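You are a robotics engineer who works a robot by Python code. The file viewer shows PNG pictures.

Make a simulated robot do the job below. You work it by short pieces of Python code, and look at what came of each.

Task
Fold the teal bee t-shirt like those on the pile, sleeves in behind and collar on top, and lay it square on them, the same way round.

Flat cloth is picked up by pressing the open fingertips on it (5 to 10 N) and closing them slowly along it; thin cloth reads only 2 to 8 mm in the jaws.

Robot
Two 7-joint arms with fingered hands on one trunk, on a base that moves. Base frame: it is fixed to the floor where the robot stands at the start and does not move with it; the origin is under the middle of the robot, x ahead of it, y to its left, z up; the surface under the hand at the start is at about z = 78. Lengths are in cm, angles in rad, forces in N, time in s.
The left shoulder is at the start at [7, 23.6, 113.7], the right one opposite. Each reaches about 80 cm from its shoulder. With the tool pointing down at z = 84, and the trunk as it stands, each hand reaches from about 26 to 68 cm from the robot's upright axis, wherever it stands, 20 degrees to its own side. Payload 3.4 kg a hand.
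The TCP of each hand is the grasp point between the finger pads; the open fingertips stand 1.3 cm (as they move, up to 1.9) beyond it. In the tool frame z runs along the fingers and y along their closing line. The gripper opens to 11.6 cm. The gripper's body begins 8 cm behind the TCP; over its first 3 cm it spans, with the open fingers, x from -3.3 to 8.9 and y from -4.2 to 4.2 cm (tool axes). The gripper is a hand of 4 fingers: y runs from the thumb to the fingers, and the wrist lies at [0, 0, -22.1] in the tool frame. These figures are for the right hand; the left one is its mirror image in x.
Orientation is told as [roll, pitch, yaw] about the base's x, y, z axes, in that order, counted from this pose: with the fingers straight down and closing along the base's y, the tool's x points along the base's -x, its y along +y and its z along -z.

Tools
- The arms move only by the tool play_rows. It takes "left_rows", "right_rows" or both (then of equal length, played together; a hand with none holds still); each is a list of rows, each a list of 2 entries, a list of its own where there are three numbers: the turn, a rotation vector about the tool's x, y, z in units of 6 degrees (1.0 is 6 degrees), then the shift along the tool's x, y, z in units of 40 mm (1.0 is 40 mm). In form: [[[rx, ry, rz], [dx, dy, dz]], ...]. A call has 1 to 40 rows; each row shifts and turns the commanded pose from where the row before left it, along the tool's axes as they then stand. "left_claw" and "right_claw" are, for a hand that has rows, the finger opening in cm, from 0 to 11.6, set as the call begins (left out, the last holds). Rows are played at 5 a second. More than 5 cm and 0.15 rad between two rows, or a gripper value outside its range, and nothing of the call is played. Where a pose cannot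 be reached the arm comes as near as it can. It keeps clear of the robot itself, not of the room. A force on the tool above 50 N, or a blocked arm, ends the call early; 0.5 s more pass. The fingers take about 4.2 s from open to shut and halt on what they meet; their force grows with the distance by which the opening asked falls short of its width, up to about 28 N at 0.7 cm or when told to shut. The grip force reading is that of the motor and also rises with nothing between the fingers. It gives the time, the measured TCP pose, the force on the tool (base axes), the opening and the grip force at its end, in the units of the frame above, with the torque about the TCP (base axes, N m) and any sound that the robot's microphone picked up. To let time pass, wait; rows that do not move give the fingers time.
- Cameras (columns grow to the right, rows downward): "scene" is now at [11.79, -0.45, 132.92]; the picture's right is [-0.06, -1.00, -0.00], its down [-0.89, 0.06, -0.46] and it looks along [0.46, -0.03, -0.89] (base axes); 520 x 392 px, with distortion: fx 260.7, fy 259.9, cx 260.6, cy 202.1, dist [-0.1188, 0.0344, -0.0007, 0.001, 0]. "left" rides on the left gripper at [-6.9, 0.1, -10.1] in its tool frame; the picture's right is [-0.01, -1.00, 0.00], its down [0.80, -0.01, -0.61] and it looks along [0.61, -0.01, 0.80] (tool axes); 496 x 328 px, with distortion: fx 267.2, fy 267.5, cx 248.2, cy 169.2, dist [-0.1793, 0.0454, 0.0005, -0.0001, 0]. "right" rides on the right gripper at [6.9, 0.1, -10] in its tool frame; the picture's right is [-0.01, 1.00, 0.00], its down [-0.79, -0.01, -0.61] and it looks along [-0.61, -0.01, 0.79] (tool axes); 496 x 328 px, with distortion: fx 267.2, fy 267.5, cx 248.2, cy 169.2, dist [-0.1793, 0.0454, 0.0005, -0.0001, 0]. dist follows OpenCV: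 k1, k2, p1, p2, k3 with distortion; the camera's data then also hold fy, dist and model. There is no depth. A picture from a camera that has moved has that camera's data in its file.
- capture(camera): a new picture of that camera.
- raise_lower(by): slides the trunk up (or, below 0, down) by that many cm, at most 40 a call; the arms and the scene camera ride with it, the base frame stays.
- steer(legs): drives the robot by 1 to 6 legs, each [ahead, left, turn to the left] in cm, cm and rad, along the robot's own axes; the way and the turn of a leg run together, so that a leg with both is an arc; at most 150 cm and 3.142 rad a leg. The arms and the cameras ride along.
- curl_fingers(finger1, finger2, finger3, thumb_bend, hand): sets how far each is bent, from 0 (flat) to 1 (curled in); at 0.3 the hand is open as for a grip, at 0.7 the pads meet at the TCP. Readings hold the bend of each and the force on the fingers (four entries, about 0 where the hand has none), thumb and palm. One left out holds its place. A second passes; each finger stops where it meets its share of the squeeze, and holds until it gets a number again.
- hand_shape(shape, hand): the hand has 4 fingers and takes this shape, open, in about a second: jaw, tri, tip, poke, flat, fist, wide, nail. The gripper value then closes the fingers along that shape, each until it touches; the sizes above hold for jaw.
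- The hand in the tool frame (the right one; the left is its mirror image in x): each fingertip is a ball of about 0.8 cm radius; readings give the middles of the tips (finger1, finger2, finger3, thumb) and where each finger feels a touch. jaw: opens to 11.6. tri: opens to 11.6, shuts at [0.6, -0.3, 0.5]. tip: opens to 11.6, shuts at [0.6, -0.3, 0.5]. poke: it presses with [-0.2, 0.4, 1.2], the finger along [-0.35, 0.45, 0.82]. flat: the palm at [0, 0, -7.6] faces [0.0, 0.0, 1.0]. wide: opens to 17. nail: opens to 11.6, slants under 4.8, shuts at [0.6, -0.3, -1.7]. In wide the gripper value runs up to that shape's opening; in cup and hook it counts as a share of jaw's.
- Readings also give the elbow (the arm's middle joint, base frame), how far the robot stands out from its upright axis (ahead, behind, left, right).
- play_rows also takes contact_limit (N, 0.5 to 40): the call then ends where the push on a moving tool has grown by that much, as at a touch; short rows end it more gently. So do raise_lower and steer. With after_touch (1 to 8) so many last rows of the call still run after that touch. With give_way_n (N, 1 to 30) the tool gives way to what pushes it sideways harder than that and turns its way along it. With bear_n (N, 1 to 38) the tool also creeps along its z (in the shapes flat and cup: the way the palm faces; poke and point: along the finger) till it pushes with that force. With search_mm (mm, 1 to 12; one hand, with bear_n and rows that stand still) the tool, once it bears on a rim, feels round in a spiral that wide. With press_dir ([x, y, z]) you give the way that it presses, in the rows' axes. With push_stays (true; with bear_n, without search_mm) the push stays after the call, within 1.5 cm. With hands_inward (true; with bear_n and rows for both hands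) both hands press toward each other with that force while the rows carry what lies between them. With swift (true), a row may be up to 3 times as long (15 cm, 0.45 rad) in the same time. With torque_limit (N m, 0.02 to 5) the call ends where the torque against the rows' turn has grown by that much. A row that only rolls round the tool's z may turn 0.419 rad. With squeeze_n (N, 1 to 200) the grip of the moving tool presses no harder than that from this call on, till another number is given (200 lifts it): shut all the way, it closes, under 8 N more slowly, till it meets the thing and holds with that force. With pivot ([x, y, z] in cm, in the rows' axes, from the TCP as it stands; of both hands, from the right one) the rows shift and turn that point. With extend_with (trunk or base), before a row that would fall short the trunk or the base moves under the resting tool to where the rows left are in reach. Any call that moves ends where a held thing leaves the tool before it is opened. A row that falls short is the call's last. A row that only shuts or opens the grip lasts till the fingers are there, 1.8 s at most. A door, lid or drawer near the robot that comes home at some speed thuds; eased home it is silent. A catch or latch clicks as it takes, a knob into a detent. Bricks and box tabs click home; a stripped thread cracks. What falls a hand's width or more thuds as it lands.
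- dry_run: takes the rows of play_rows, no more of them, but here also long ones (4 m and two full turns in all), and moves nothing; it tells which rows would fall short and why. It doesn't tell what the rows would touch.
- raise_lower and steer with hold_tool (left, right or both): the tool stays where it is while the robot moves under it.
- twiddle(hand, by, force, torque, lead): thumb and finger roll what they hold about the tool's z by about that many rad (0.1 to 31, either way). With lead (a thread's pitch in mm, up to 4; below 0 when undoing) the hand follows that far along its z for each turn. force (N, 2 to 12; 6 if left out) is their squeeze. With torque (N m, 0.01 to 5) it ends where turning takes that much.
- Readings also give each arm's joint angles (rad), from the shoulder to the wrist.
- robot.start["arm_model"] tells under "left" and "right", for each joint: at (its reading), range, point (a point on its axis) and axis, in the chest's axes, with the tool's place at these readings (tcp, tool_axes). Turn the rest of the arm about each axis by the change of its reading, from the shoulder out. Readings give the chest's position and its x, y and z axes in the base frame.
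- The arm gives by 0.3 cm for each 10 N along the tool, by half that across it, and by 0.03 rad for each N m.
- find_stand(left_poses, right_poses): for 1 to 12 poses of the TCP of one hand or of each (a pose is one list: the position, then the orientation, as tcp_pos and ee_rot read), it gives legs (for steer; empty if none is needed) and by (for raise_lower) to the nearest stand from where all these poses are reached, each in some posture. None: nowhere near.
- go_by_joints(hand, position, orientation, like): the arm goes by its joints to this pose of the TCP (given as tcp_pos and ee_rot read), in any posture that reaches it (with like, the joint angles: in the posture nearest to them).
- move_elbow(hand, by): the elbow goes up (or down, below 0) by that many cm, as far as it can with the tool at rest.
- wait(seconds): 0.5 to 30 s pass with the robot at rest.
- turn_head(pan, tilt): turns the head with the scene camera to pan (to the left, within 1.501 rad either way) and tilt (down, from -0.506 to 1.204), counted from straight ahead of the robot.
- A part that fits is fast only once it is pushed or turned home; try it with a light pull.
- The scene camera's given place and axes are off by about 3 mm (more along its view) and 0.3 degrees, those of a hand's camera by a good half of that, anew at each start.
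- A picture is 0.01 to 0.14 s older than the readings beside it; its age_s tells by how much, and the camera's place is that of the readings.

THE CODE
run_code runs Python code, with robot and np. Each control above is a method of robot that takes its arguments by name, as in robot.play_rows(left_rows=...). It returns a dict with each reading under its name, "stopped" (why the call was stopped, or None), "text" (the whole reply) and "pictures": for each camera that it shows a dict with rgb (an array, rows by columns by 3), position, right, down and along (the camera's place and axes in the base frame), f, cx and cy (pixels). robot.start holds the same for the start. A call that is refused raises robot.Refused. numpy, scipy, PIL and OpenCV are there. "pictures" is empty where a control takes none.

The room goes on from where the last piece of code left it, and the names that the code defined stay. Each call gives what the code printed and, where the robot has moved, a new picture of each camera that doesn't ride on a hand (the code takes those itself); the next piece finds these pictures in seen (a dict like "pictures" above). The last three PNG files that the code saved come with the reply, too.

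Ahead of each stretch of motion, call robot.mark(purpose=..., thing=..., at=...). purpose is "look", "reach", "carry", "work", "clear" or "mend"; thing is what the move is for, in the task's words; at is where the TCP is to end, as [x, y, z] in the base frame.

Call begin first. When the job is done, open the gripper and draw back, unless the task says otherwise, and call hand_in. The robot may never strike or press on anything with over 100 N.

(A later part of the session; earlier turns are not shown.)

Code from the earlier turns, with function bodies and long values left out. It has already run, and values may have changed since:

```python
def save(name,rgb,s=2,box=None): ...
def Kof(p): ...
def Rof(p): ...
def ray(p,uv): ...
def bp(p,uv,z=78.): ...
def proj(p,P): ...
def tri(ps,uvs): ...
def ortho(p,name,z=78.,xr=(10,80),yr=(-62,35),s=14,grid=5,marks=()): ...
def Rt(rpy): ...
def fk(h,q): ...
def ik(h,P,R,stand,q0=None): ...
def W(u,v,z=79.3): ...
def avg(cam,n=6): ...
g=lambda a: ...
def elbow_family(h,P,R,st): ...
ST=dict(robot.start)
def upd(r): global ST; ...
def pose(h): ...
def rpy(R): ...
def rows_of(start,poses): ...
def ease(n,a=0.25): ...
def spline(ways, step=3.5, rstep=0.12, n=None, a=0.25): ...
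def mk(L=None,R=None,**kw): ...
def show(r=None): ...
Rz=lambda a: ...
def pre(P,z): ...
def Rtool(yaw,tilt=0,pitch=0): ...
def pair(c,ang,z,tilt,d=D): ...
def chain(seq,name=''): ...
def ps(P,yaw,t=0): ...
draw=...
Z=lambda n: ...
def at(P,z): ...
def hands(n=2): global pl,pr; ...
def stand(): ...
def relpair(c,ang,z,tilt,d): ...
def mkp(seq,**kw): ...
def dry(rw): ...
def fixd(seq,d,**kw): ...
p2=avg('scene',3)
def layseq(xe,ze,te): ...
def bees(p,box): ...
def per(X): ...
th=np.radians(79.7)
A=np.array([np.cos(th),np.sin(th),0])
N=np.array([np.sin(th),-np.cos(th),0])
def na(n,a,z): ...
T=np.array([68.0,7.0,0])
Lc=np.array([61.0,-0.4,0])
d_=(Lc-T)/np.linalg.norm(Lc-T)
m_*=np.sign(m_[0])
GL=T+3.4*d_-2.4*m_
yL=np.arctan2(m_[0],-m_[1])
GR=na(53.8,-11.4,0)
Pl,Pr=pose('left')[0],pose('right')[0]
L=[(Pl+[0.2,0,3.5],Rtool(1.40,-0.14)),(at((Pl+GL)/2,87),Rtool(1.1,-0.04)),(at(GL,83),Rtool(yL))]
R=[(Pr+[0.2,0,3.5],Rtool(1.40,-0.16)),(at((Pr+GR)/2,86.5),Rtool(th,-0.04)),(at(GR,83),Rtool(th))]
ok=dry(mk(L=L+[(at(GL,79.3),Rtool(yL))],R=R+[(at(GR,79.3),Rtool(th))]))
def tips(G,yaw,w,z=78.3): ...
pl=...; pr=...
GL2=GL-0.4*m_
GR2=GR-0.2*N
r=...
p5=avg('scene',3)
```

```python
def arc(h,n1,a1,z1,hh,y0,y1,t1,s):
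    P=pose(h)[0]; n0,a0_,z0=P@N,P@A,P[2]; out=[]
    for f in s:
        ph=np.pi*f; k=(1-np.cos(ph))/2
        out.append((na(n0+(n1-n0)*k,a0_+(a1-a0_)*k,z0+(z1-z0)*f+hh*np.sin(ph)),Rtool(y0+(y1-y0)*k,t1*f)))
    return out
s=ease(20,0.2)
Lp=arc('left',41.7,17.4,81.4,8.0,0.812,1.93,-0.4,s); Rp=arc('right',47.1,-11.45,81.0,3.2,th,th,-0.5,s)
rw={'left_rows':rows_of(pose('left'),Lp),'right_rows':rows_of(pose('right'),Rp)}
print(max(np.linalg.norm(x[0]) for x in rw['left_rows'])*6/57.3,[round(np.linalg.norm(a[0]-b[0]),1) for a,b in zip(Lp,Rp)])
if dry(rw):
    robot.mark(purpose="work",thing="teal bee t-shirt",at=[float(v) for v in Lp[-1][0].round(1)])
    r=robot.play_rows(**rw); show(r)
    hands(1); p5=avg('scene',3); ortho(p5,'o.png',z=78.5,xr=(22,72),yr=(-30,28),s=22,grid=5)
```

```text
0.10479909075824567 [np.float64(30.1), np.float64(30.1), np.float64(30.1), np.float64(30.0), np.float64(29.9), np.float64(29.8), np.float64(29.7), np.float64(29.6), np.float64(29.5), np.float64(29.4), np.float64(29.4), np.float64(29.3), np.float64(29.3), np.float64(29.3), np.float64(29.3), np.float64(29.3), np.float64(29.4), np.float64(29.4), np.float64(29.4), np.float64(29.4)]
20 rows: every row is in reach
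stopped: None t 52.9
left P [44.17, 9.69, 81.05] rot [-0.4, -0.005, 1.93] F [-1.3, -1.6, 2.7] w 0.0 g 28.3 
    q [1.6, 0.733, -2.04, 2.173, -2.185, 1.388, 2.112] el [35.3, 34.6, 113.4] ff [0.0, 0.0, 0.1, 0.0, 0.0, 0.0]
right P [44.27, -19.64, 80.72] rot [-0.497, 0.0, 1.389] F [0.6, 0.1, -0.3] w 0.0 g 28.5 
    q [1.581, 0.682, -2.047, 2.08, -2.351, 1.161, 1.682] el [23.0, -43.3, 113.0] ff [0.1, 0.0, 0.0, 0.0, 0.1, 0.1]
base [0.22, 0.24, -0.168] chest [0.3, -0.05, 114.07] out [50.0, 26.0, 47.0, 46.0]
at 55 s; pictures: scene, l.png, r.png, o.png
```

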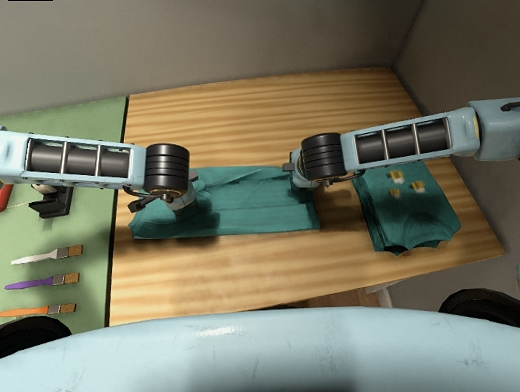

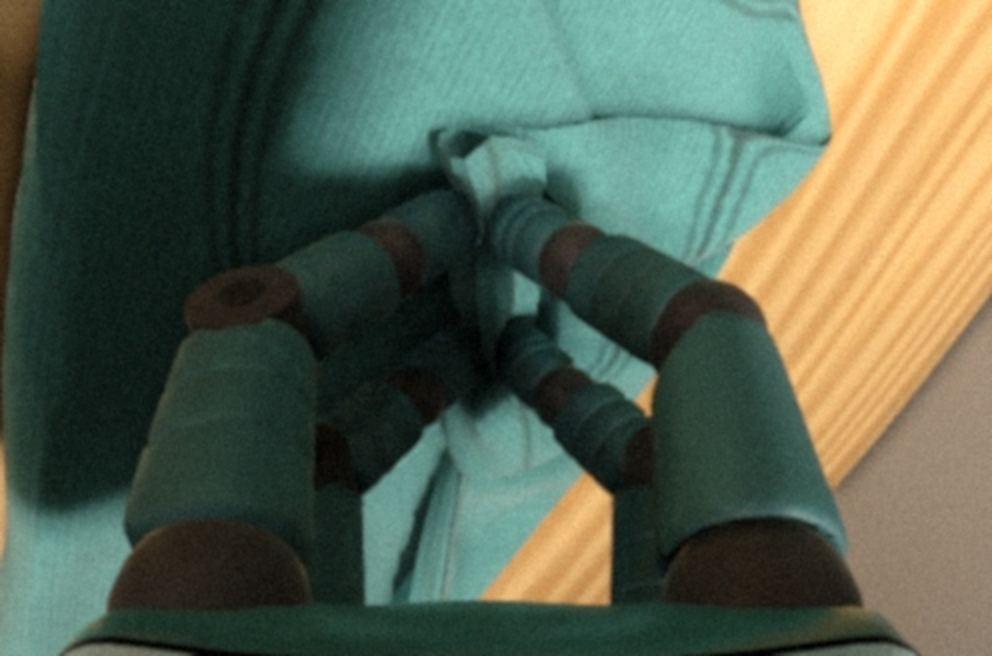

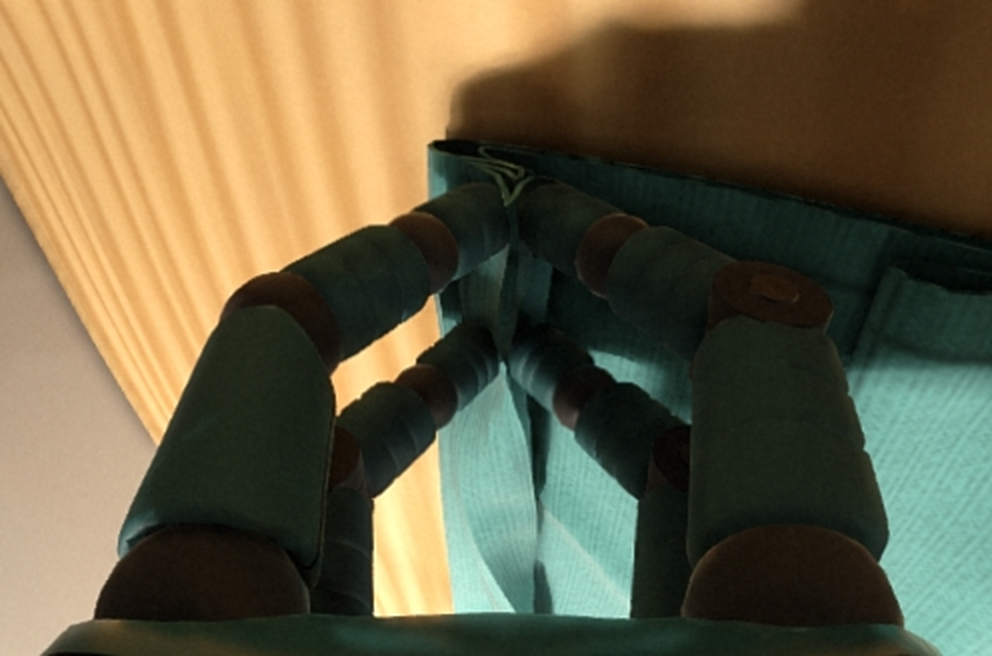

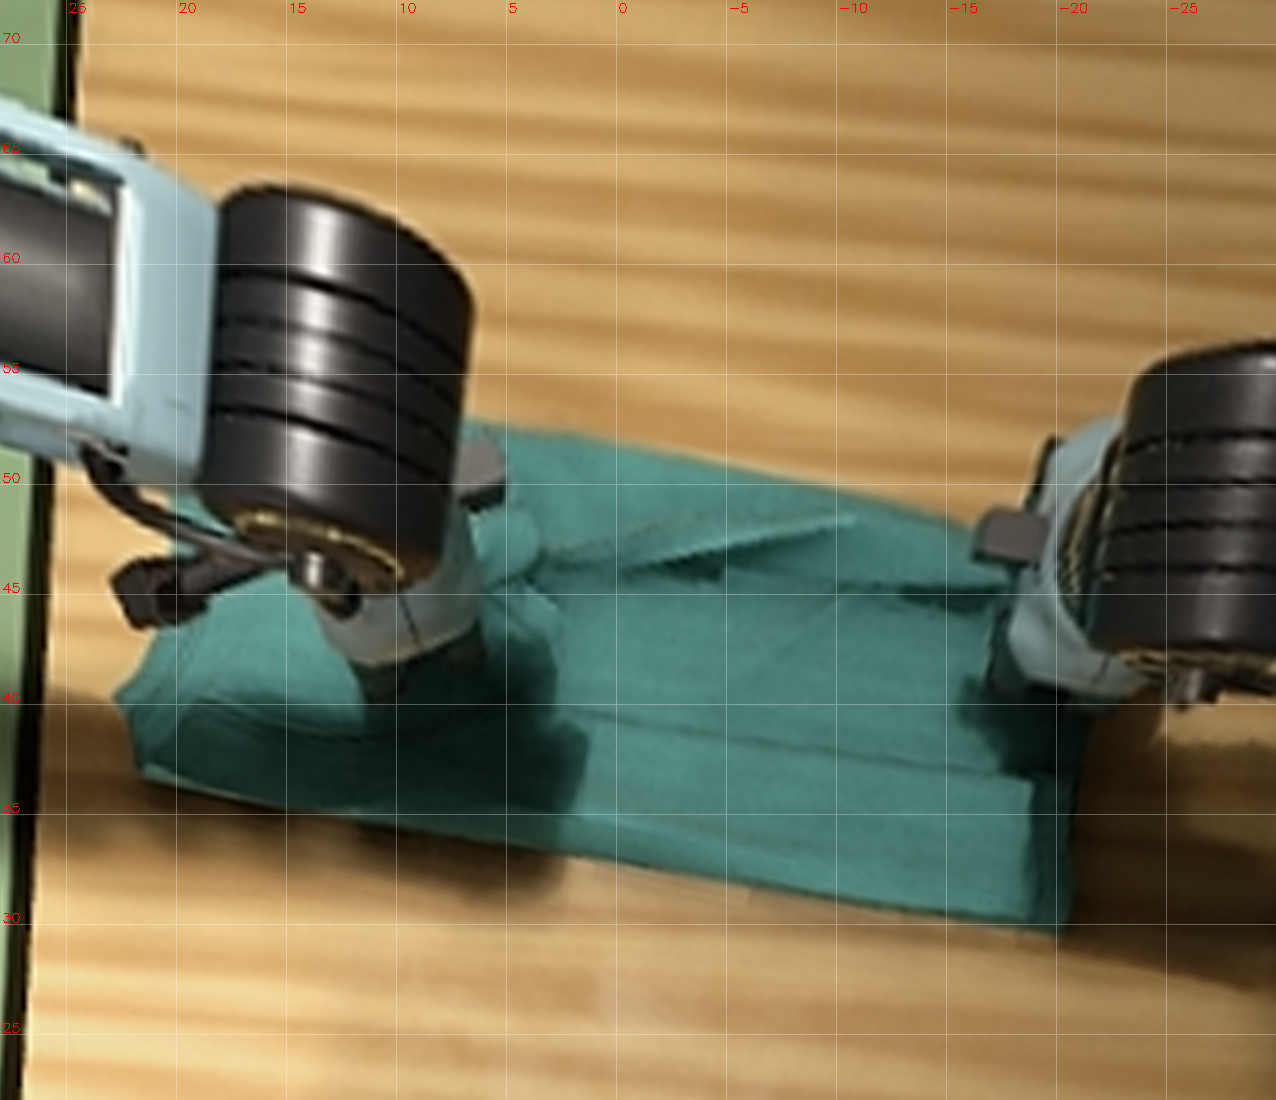

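```python
def NA(P): P=np.atleast_2d(P); return np.c_[P@N,P@A].round(1)
for z in(78.8,79.3):
    print(z,'L far',NA(bp(pl,np.array([(830,140),(735,240),(660,370),(570,490),(482,598)])/2,z)).tolist())
    print('L near',NA(bp(pl,np.array([(38,50),(10,300)])/2,z)).tolist())
    print('R far',NA(bp(pr,np.array([(429,146),(440,350),(452,608)])/2,z)).tolist())
print(NA(np.array([(37,21.5,0),(35.2,15,0),(33,0,0),(31.2,-10,0),(29.7,-20,0)])).tolist())
```

```text
78.8 L far [[51.9, 26.3], [50.5, 21.6], [51.4, 16.2], [51.4, 9.7], [51.3, 2.0]]
L near [[32.0, 18.7], [32.1, 13.6]]
R far [[49.9, -14.2], [50.1, -7.7], [51.2, 11.4]]
79.3 L far [[51.2, 26.1], [49.8, 21.6], [50.6, 16.4], [50.7, 10.2], [50.6, 2.8]]
L near [[32.1, 18.8], [32.2, 13.9]]
R far [[49.6, -14.4], [49.8, -8.2], [50.8, 10.1]]
[[32.6, 27.8], [32.0, 21.1], [32.5, 5.9], [32.5, -4.3], [32.8, -14.4]]
at 55 s; pictures: none, as the robot has not moved
```

```python
(Pl,Rl),(Pr,Rr)=pose('left'),pose('right')
r=robot.play_rows(**mk(L=[(Pl-1.5*N-0.3*A+[0,0,0.3],Rl)],R=[(Pr-0.8*N+[0,0,0.3],Rr)],n=3,a=0.3)); show(r)
(Pl,Rl),(Pr,Rr)=pose('left'),pose('right')
robot.mark(purpose="clear",thing="teal bee t-shirt",at=[float(v) for v in (Pl+[-1,0,1.5]).round(1)])
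ml=-Rl[:,1].copy(); ml[2]=0; ml/=np.linalg.norm(ml)
r=robot.play_rows(left_claw=4.5,right_claw=4.5,**mk(L=[(Pl-1.2*ml+[0,0,1.0],Rl)],R=[(Pr-1.2*N+[0,0,1.1],Rr)],n=8,a=0.4)); show(r)
hands(1); p5=avg('scene',3); ortho(p5,'o.png',z=78.8,xr=(22,62),yr=(-30,28),s=22,grid=5)
```

```text
stopped: None t 55.9
left P [42.69, 9.57, 81.37] rot [-0.4, -0.005, 1.93] F [-0.5, -0.9, 1.0] w 0.0 g 27.9 
    q [1.597, 0.735, -2.037, 2.224, -2.194, 1.417, 2.152] el [35.3, 34.7, 113.4] ff [0.0, 0.1, 0.1, 0.0, 0.1, 0.0]
right P [43.51, -19.54, 80.99] rot [-0.497, 0.0, 1.389] F [0.2, 0.6, -1.3] w 0.0 g 27.8 
    q [1.583, 0.693, -2.046, 2.112, -2.36, 1.178, 1.696] el [22.8, -43.5, 113.1] ff [0.0, 0.0, 0.0, 0.0, 0.0, 0.1]
base [0.22, 0.24, -0.168] chest [0.3, -0.04, 114.07] out [49.0, 26.0, 47.0, 46.0]
stopped: None t 58.7
left P [41.53, 9.19, 82.3] rot [-0.4, -0.005, 1.932] F [-0.9, -1.1, 1.7] w 4.6 g 0.0 
    q [1.627, 0.723, -2.039, 2.267, -2.168, 1.442, 2.19] el [35.4, 34.4, 114.0] ff [0.0, 0.0, 0.1, 0.0, 0.0, 0.0]
right P [42.33, -19.29, 82.1] rot [-0.497, 0.0, 1.389] F [0.1, -0.4, -0.5] w 4.6 g 0.1 
    q [1.602, 0.714, -2.035, 2.175, -2.351, 1.216, 1.712] el [22.4, -43.9, 113.4] ff [0.1, 0.0, 0.0, 0.0, 0.0, 0.0]
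base [0.22, 0.24, -0.168] chest [0.29, -0.05, 114.01] out [49.0, 26.0, 47.0, 47.0]
at 59 s; pictures: scene, l.png, r.png, o.png
```

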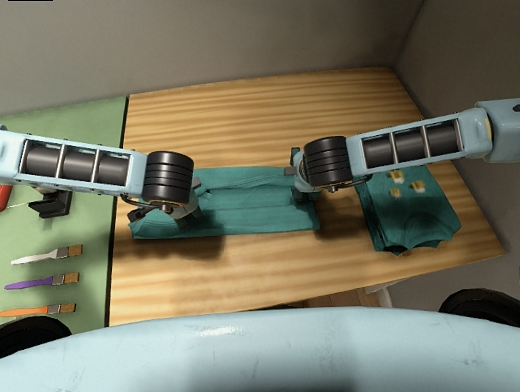

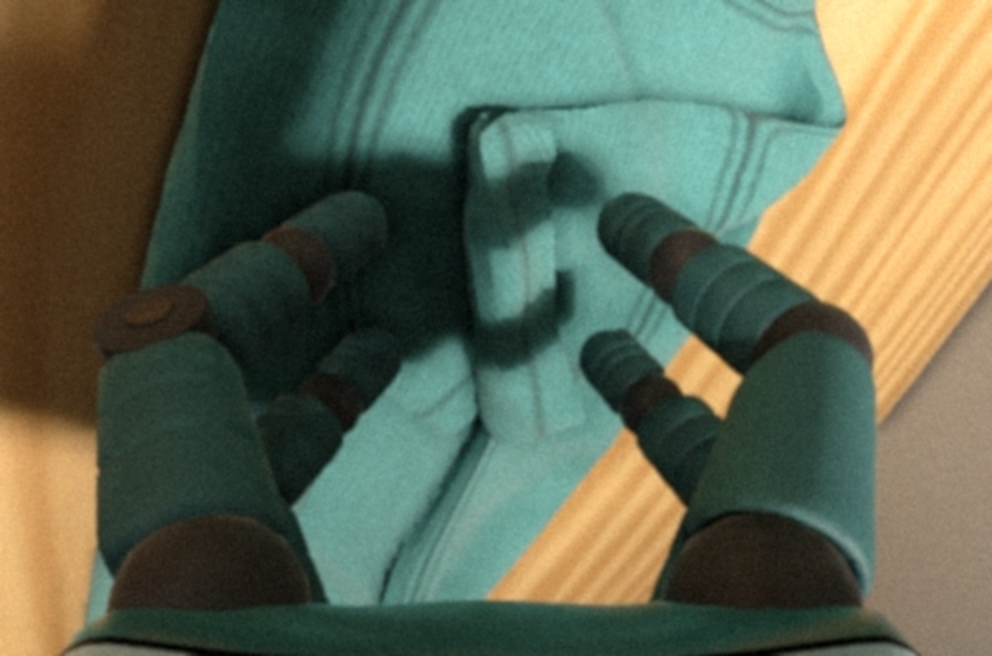

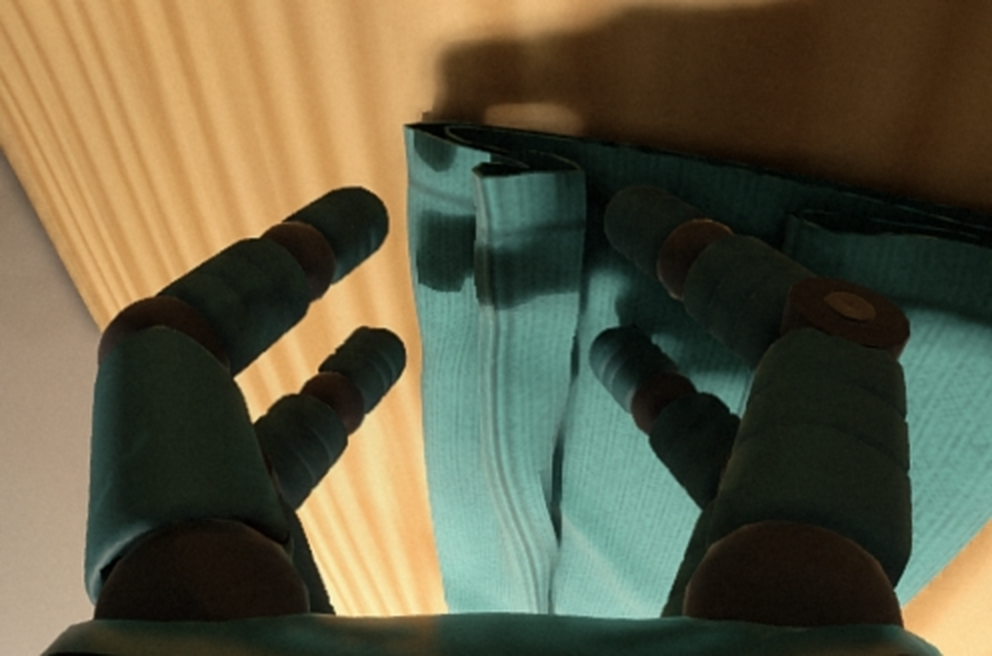

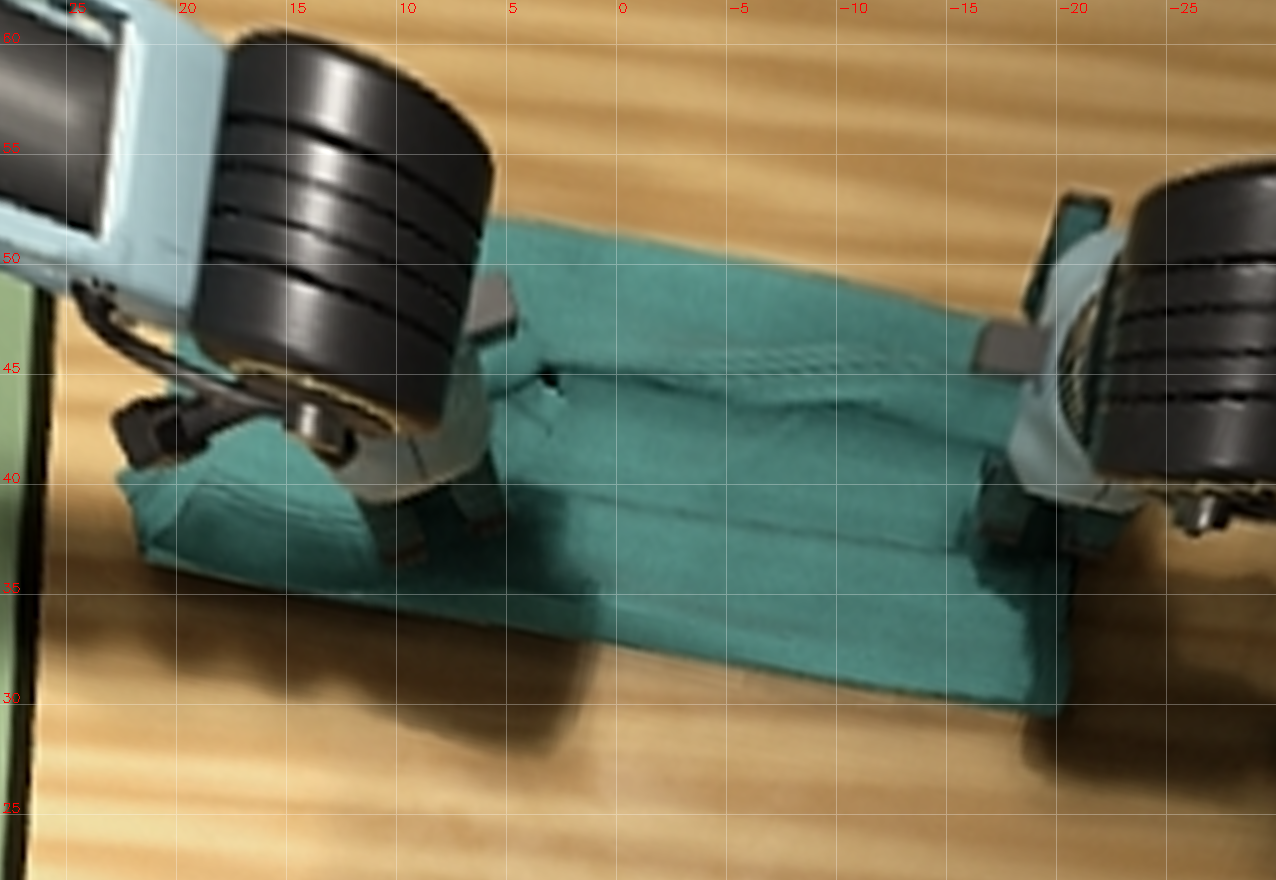

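```python
print('R far',NA(bp(pr,np.array([(407,125),(420,380),(442,608),(584,170),(478,170),(790,213)])/2,79.2)).tolist())
print('L far',NA(bp(pl,np.array([(845,125),(762,215),(620,440),(492,598)])/2,79.3)).tolist())
print('table corner',bp(p2,[(1518/3,763/3)]))
HN=na(35.0,-12,0); HF=na(47.2,-12,0); yH=th+np.pi/2
ST3=(np.array([-3.3,-18.5,0]),0.18)
def torel(P,yaw,st,z):
    b,t=stand(); Q=b+Rz(t-st[1])@(at(P,0)-st[0]); return (at(Q,z),Rtool(yaw-st[1]+t))
(Pl,Rl),(Pr,Rr)=pose('left'),pose('right')
tl=torel(HN,yH,ST3,87); tr=torel(HF,yH,ST3,87); print(tl[0],tr[0])
L=[(Pl+[-0.8,-0.3,3],Rtool(1.96,-0.33)),tl]; R=[(Pr+[0,0,3],Rtool(1.45,-0.4)),tr]
dry(mk(L=L,R=R))
dry(mk(L=L+[torel(HN,yH,ST3,79.3)],R=R+[torel(HF,yH,ST3,79.3)]))
# the later poses, seen from the stand at the end of the fold
ST3b=(np.array([0,-0.5,0]),0.18)
def tt(P,yaw,st,z,tilt=0,pitch=0):
    b,t=stand(); return (torel(P,yaw,st,z)[0],Rtool(yaw-st[1]+t,tilt,pitch))
for tilt in(0.3,0.45):
    dry(mk(L=L+[tt(na(35,-3,0),yH,ST3,90),tt(na(35,20.5,0),yH,ST3b,82,tilt)],R=R+[tt(na(47.2,-3,0),yH,ST3,90),tt(na(47.2,20.5,0),yH,ST3b,82,tilt)],n=40))
print(Rtool(yH,0.3)[:,2])
```

```text
R far [[49.3, -14.4], [50.0, -4.9], [50.9, 15.1], [44.2, -13.9], [47.1, -13.4], [39.6, -13.9]]
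L far [[50.8, 26.5], [49.6, 22.0], [50.7, 11.2], [50.6, -0.3]]
table corner [[ 12.90981966 -61.53385938  78.        ]]
[ 33.8253902  -11.48775478  87.        ] [ 44.3653705  -17.63176124  87.        ]
15 rows: every row is in reach
18 rows: every row is in reach
40 rows: right hand would fall short: row 39 (row 39: the arm would meet the robot's body; short by 0.4 cm and 0.017 rad; the last pose is in reach with the trunk moved by -5.0 cm; with extend_with the robot looks for a place from which the rows are in reach)
40 rows: right hand would fall short: row 36, 37, 38, 39 (row 36: joint 2 at its end (1 is at the shoulder); short by 1.2 cm and 0.035 rad; no clear posture reaches the last pose from here; it does with the base 10.0 cm ahead and 0.0 to the left; it does with the tool turned by [0.454, -0.262, 0.0] rad about the base axes; with extend_with the robot looks for a place from which the rows are in reach)
[-0.05283967 -0.29075791 -0.95533649]
at 59 s; pictures: scene
```

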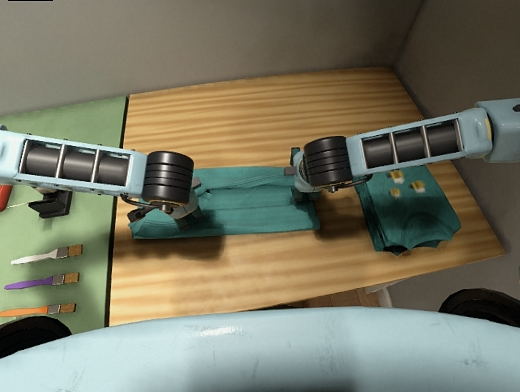

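```python
ST3=(np.array([-3.3,-19.5,0]),0.25); ST3b=(np.array([0,-0.5,0]),0.25)
tl=torel(HN,yH,ST3,87); tr=torel(HF,yH,ST3,87)
L=[(Pl+[-0.8,-0.3,3],Rtool(1.96,-0.33)),tl]; R=[(Pr+[0,0,3],Rtool(1.45,-0.4)),tr]
ok=dry(mk(L=L+[torel(HN,yH,ST3,79.3)],R=R+[torel(HF,yH,ST3,79.3)]))
ok2=dry(mk(L=L+[tt(na(35,-2,0),yH,ST3,90),tt(na(35,20.5,0),yH,ST3b,82,0.3)],R=R+[tt(na(47.2,-2,0),yH,ST3,90),tt(na(47.2,20.5,0),yH,ST3b,82,0.3)],n=40))
def leg(st):
    b,t=stand(); ph=st[1]-t; d=Rz(-t-ph/2)@(st[0]-b); k=1 if abs(ph)<1e-3 else (ph/2)/np.sin(ph/2); return [float(d[0]*k),float(d[1]*k),float(ph)]
print(leg(ST3))
if ok and ok2:
    robot.mark(purpose="reach",thing="teal bee t-shirt",at=[float(v) for v in at(HN,79.5).round(1)])
    r=robot.play_rows(left_claw=4.0,right_claw=4.0,**mk(L=L,R=R)); show(r)
    p6=avg('scene',3); ortho(p6,'o.png',z=78.8,xr=(22,62),yr=(-30,28),s=22,grid=5); hands(1)
```

```text
17 rows: every row is in reach
40 rows: every row is in reach
[-4.357811499141204, -19.722400381040927, 0.41800000000000004]
stopped: None t 62.4
left P [33.3, -12.94, 86.98] rot [-0.007, 0.0, 2.548] F [-0.4, 0.0, 0.8] w 3.95 g 0.1 
    q [1.534, 0.082, -1.677, 1.74, -1.632, 1.473, 2.805] el [37.8, 17.0, 112.5] ff [0.0, 0.0, 0.1, 0.0, 0.0, 0.0]
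right P [43.4, -19.82, 87.01] rot [-0.002, 0.009, 2.548] F [-0.6, -0.4, 0.0] w 3.88 g 0.0 
    q [1.772, 0.623, -1.946, 1.798, -1.477, 1.285, -0.01] el [23.9, -42.0, 117.5] ff [0.0, 0.0, 0.0, 0.0, 0.0, 0.0]
base [0.22, 0.24, -0.168] chest [0.33, -0.15, 113.81] out [55.0, 26.0, 30.0, 45.0]
at 62 s; pictures: scene, o.png, l.png, r.png
```

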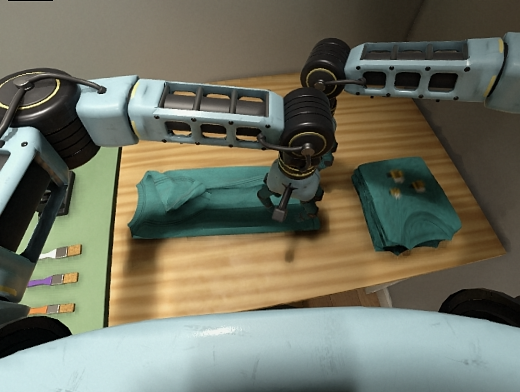

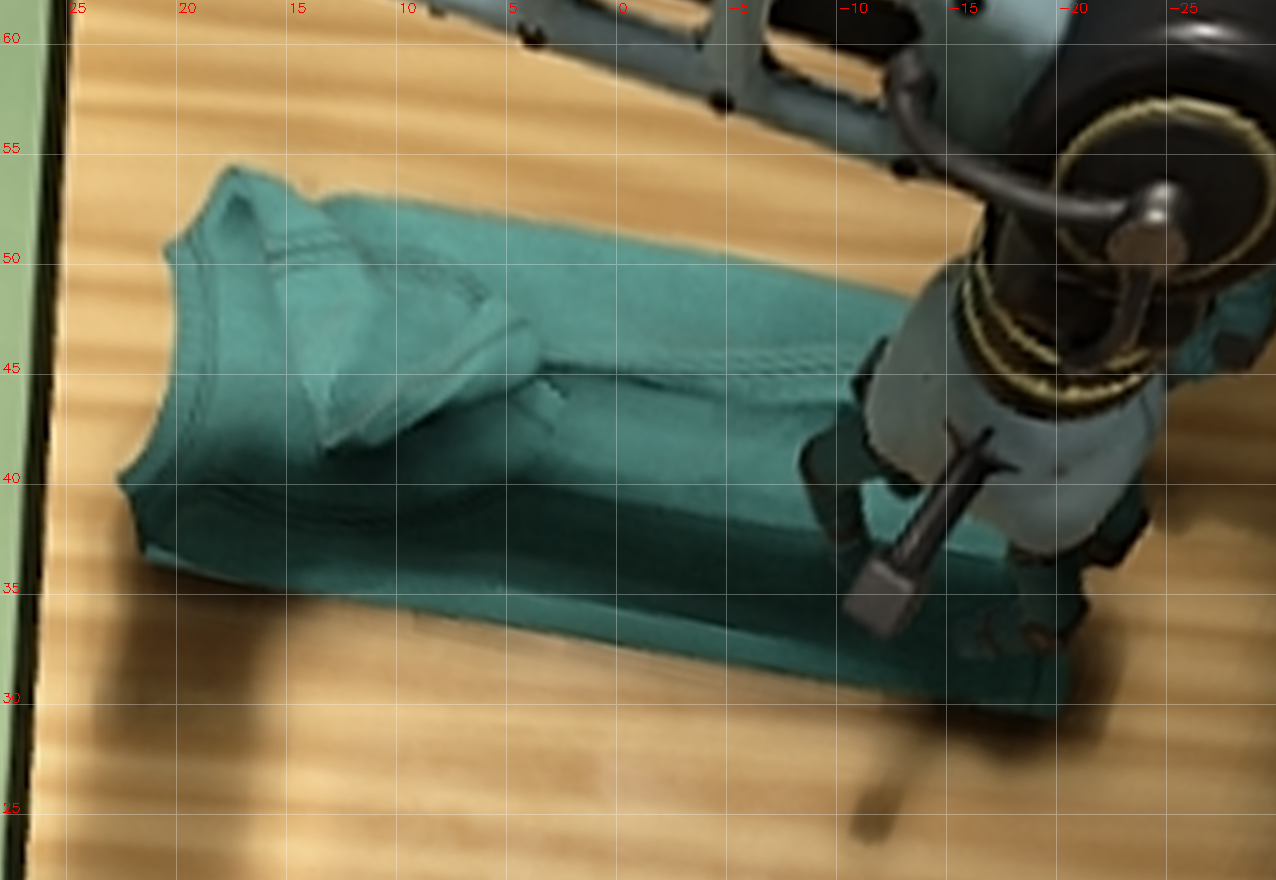

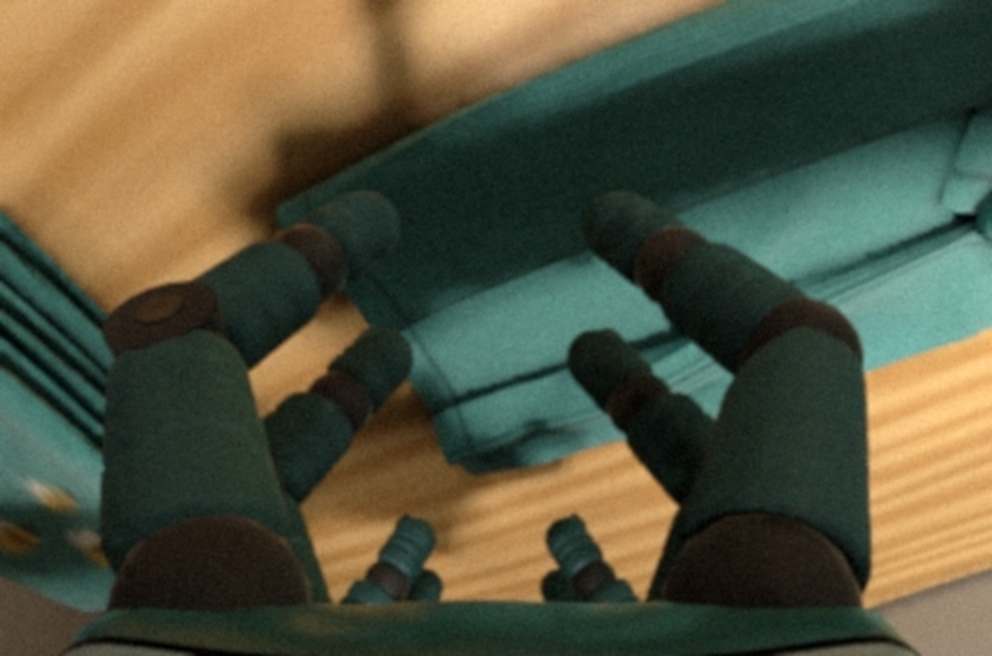

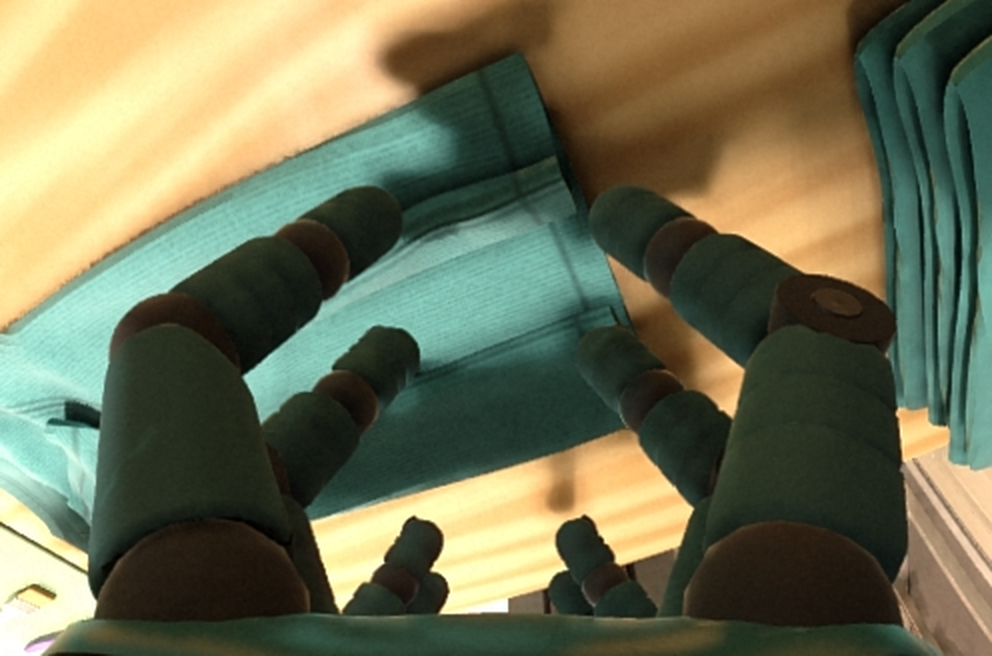

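```python
r=robot.steer(legs=[leg(ST3)]); show(r)
pl=avg('left',2); pr=avg('right',2); M=tips(HN,yH,4,78.8)+tips(HF,yH,4,78.8)
draw(pl,M,'l.png'); draw(pr,M,'r.png')
p7=avg('scene',3); ortho(p7,'o.png',z=78.8,xr=(22,62),yr=(-30,28),s=22,grid=5,marks=M)
```

```text
stopped: None t 64.5
left P [32.31, -18.14, 86.98] rot [-0.007, 0.0, 2.969] F [-0.6, -0.1, 0.4] w 3.95 g 0.1 
    q [1.534, 0.082, -1.677, 1.738, -1.632, 1.475, 2.805] el [24.2, 11.1, 112.5] ff [0.1, 0.0, 0.0, 0.1, 0.1, 0.0]
right P [44.34, -20.29, 87.01] rot [-0.003, 0.009, 2.969] F [0.2, 0.3, 0.6] w 3.88 g 0.0 
    q [1.772, 0.625, -1.946, 1.799, -1.478, 1.285, -0.01] el [35.6, -48.4, 117.5] ff [0.0, 0.0, 0.0, 0.0, 0.0, 0.0]
base [-3.39, -19.71, 0.256] chest [-3.01, -19.97, 113.81] out [55.0, 26.0, 30.0, 45.0]
at 65 s; pictures: scene, l.png, r.png, o.png
```

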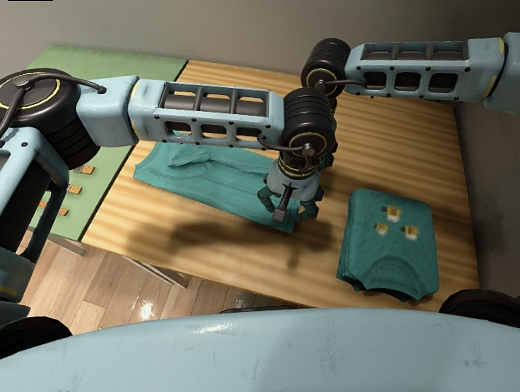

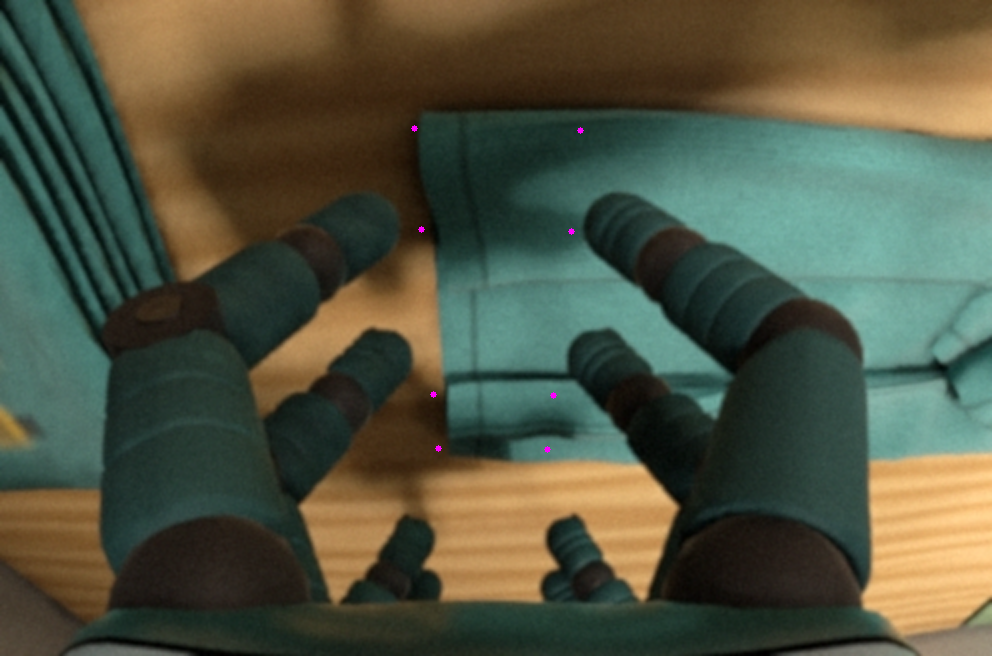

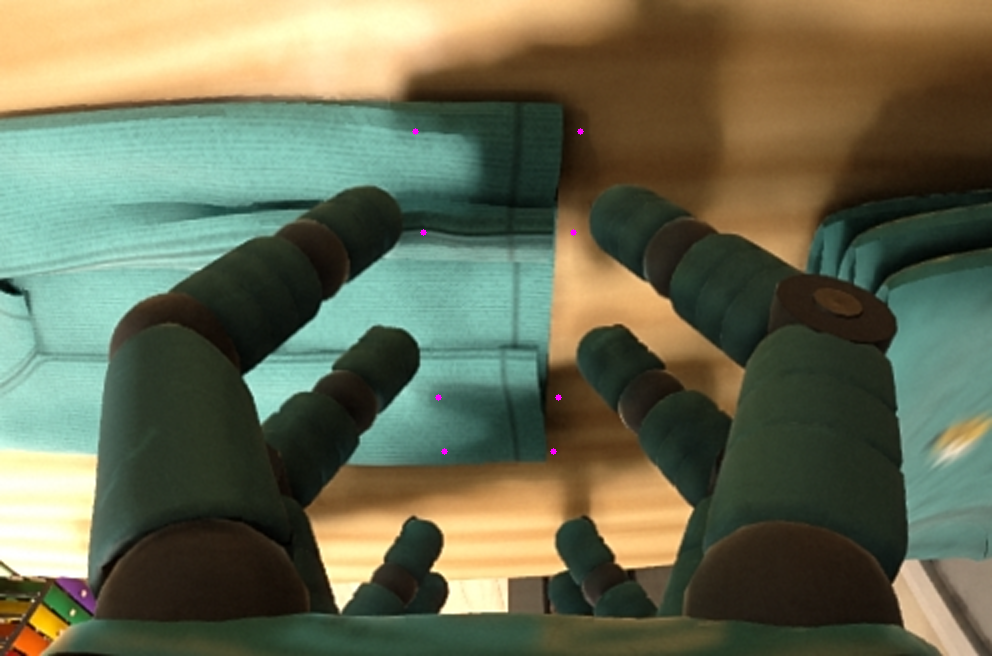

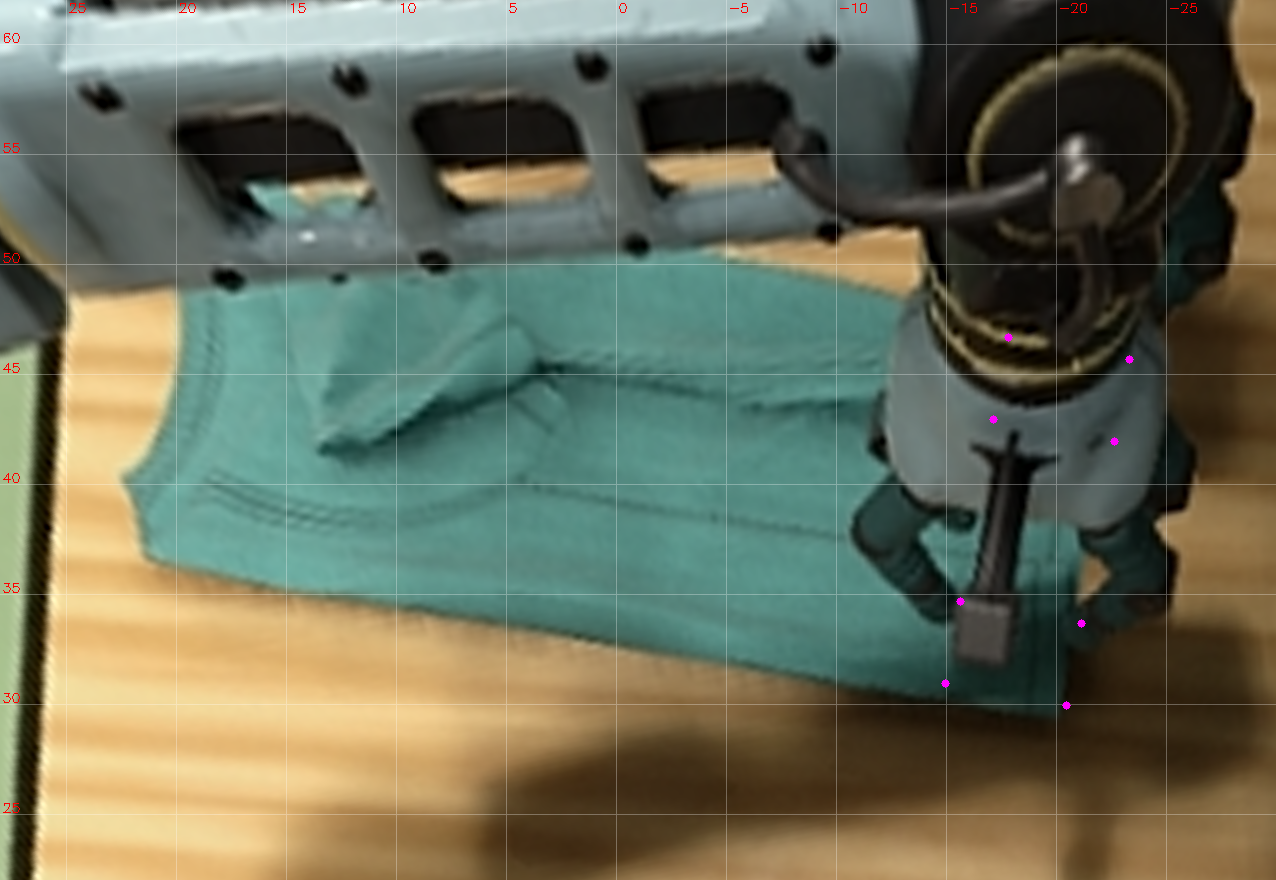

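```python
HN=na(35.2,-11.1,0); HF=na(47.4,-11.1,0)
robot.mark(purpose="reach",thing="teal bee t-shirt",at=[float(v) for v in at(HN,79.7).round(1)])
rw=mk(L=[(at(HN,80.1),Rtool(yH))],R=[(at(HF,80.1),Rtool(yH))],n=5,a=0.4)
if dry(rw):
    r=robot.play_rows(**rw); show(r)
    r=robot.play_rows(left_rows=Z(4),right_rows=Z(4),bear_n=7); show(r)
    if min(r['left_contact_force'][2],r['right_contact_force'][2])>3:
        r=robot.play_rows(left_rows=Z(9),right_rows=Z(9),left_claw=0,right_claw=0,bear_n=7); show(r)
        print(r['left_fingertips'],r['right_fingertips'])
    hands(1); p8=avg('scene',3); ortho(p8,'o.png',z=78.4,xr=(22,62),yr=(-30,28),s=22,grid=5)
```

```text
5 rows: every row is in reach
stopped: None t 66.2
left P [32.61, -17.14, 80.1] rot [0.002, 0.002, 2.96] F [-0.2, -0.4, 0.5] w 3.95 g 0.1 
    q [1.426, 0.093, -1.791, 1.688, -1.747, 1.356, 2.763] el [23.7, 11.3, 109.3] ff [0.0, 0.0, 0.1, 0.0, 0.0, 0.0]
right P [44.62, -19.34, 80.09] rot [0.002, 0.002, 2.964] F [0.4, -0.5, 1.7] w 3.88 g 0.0 
    q [1.63, 0.546, -1.997, 1.689, -1.571, 1.175, -0.003] el [36.3, -46.3, 114.1] ff [0.1, 0.1, 0.1, 0.0, 0.0, 0.1]
base [-3.39, -19.72, 0.256] chest [-3.04, -19.9, 113.81] out [56.0, 26.0, 30.0, 43.0]
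stopped: None t 67.6
left P [32.63, -17.18, 79.73] rot [0.0, 0.002, 2.96] F [-1.5, -0.2, 3.9] w 3.99 g 0.1 
    q [1.421, 0.089, -1.798, 1.677, -1.754, 1.351, 2.761] el [23.7, 11.2, 109.1] ff [0.0, 0.0, 0.0, 0.0, 0.1, 0.1]
right P [44.58, -19.31, 79.79] rot [0.002, 0.002, 2.962] F [0.8, 0.2, 3.4] w 3.91 g 0.0 
    q [1.623, 0.543, -1.998, 1.684, -1.574, 1.169, -0.003] el [36.4, -46.2, 113.9] ff [0.0, 0.0, 0.0, 0.1, 0.0, 0.1]
base [-3.39, -19.72, 0.256] chest [-3.09, -19.91, 113.82] out [56.0, 26.0, 30.0, 43.0]
stopped: None t 71.8
left P [32.63, -17.14, 79.65] rot [0.002, 0.002, 2.96] F [0.1, 0.9, 7.1] w 0.42 g 28.3 
    q [1.417, 0.089, -1.798, 1.676, -1.754, 1.349, 2.759] el [23.7, 11.2, 109.0] ff [0.0, 0.0, 0.1, 0.0, 0.0, 0.0]
right P [44.54, -19.27, 79.75] rot [0.0, 0.002, 2.962] F [0.3, -0.1, 7.1] w 0.0 g 27.6 
    q [1.621, 0.541, -1.998, 1.682, -1.576, 1.168, -0.003] el [36.4, -46.2, 113.9] ff [0.0, 0.1, 0.1, 0.1, 0.0, 0.0]
base [-3.39, -19.72, 0.256] chest [-3.15, -19.88, 113.82] out [56.0, 26.0, 30.0, 43.0]
[[-1.93, 0.7, 0.5], [1.92, 1.62, 0.31], [1.83, -0.08, 0.47], [-1.92, -0.83, 0.38]] [[1.92, 0.82, 0.55], [-1.88, 0.76, 0.53], [-1.91, -1.01, 0.52], [1.86, -0.72, 0.67]]
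at 72 s; pictures: scene, l.png, r.png, o.png
```

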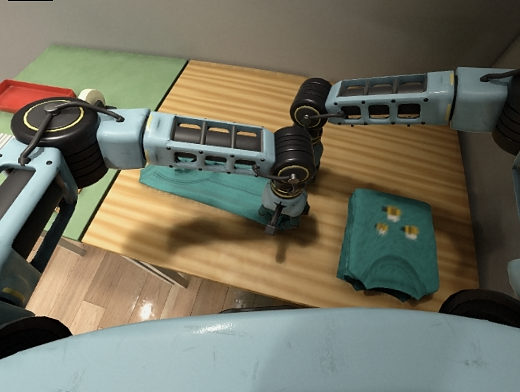

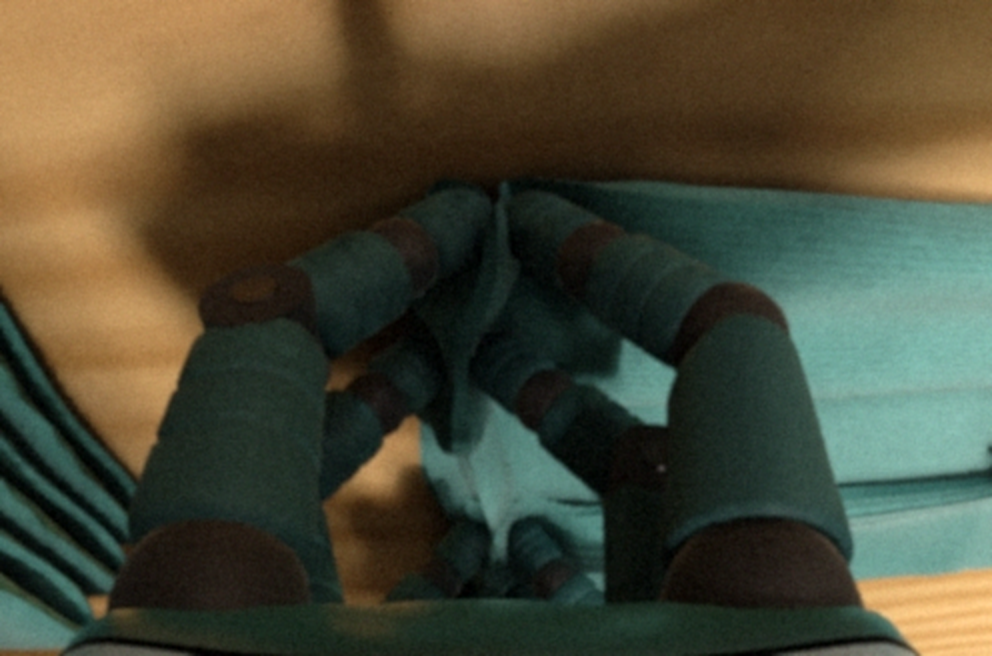

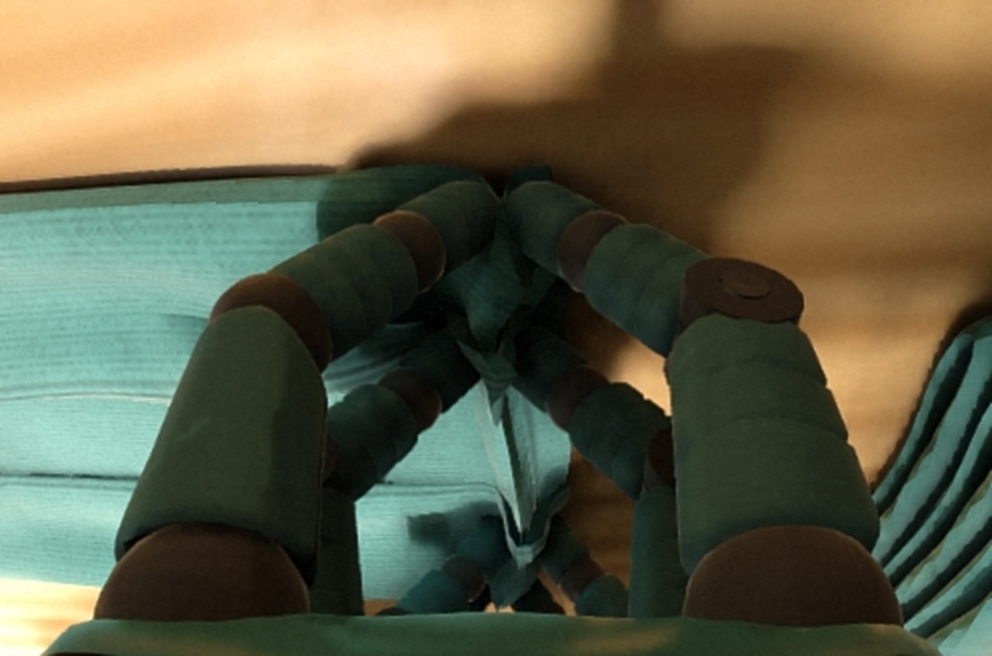

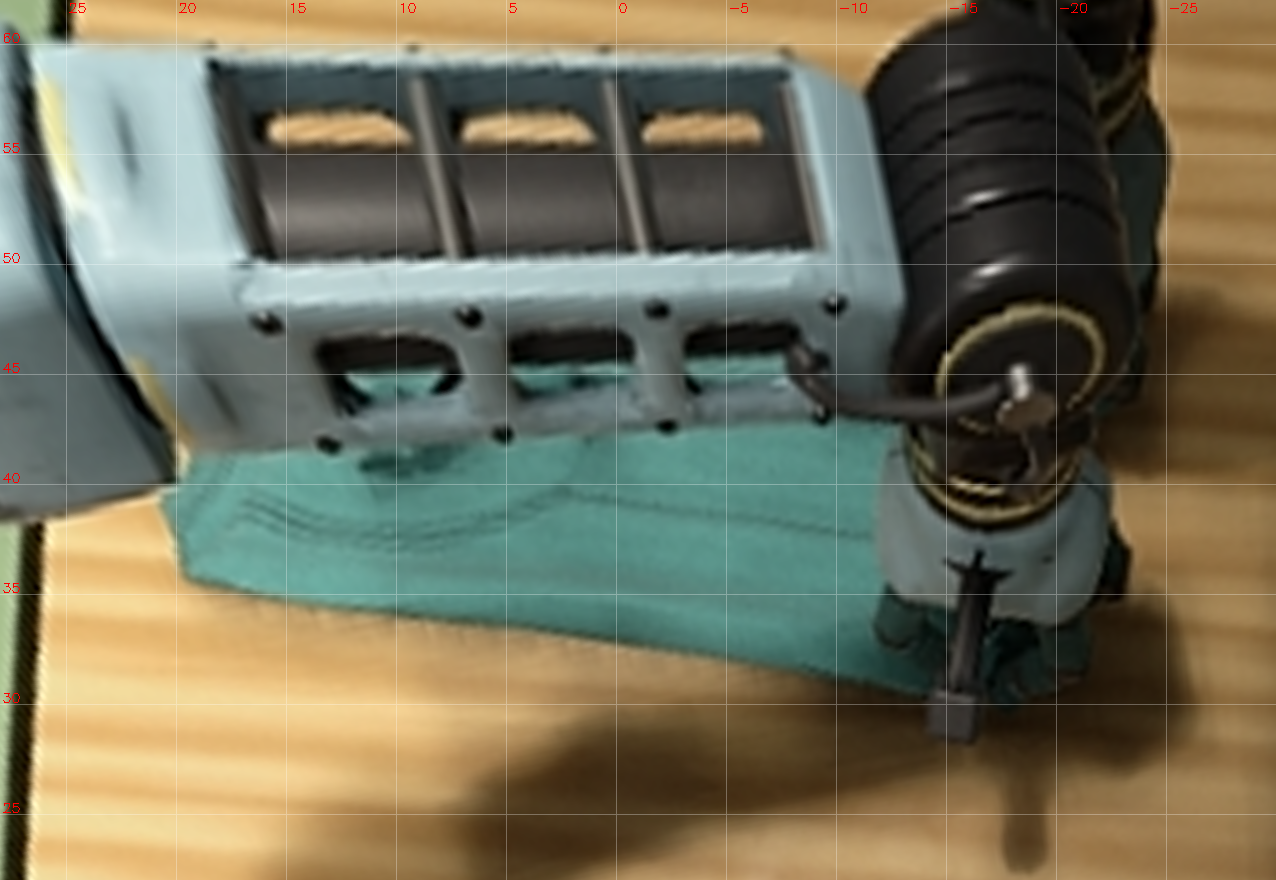

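```python
nL,nR=pose('left')[0]@N,pose('right')[0]@N
robot.mark(purpose="work",thing="teal bee t-shirt",at=[float(v) for v in na(nL,18.3,82).round(1)])
rw=mk(L=[(na(nL-0.2,-9.8,83.5),Rtool(yH)),(na(nL-0.3,-5.5,87.8),Rtool(yH,0.05))],R=[(na(nR-0.05,-9.8,83.5),Rtool(yH)),(na(nR-0.1,-5.5,87.8),Rtool(yH,0.05))],step=2.0)
if dry(rw):
    r=robot.play_rows(**rw); show(r); hands(1)
```

```text
7 rows: every row is in reach
stopped: None t 73.8
left P [33.29, -11.62, 87.58] rot [0.047, 0.0, 2.962] F [0.4, -0.2, 0.0] w 0.42 g 28.5 
    q [1.536, 0.332, -1.662, 1.864, -1.613, 1.442, 2.669] el [21.8, 17.5, 112.7] ff [0.1, 0.1, 0.1, 0.0, 0.1, 0.1]
right P [45.44, -13.82, 87.58] rot [0.047, -0.003, 2.964] F [-0.9, -0.3, 0.5] w 0.0 g 28.1 
    q [1.716, 0.365, -1.876, 1.518, -1.419, 1.372, -0.021] el [36.7, -41.3, 116.8] ff [0.0, 0.1, 0.0, 0.1, 0.0, 0.1]
base [-3.39, -19.72, 0.256] chest [-3.02, -19.84, 113.81] out [58.0, 26.0, 35.0, 38.0]
at 74 s; pictures: scene, l.png, r.png
```

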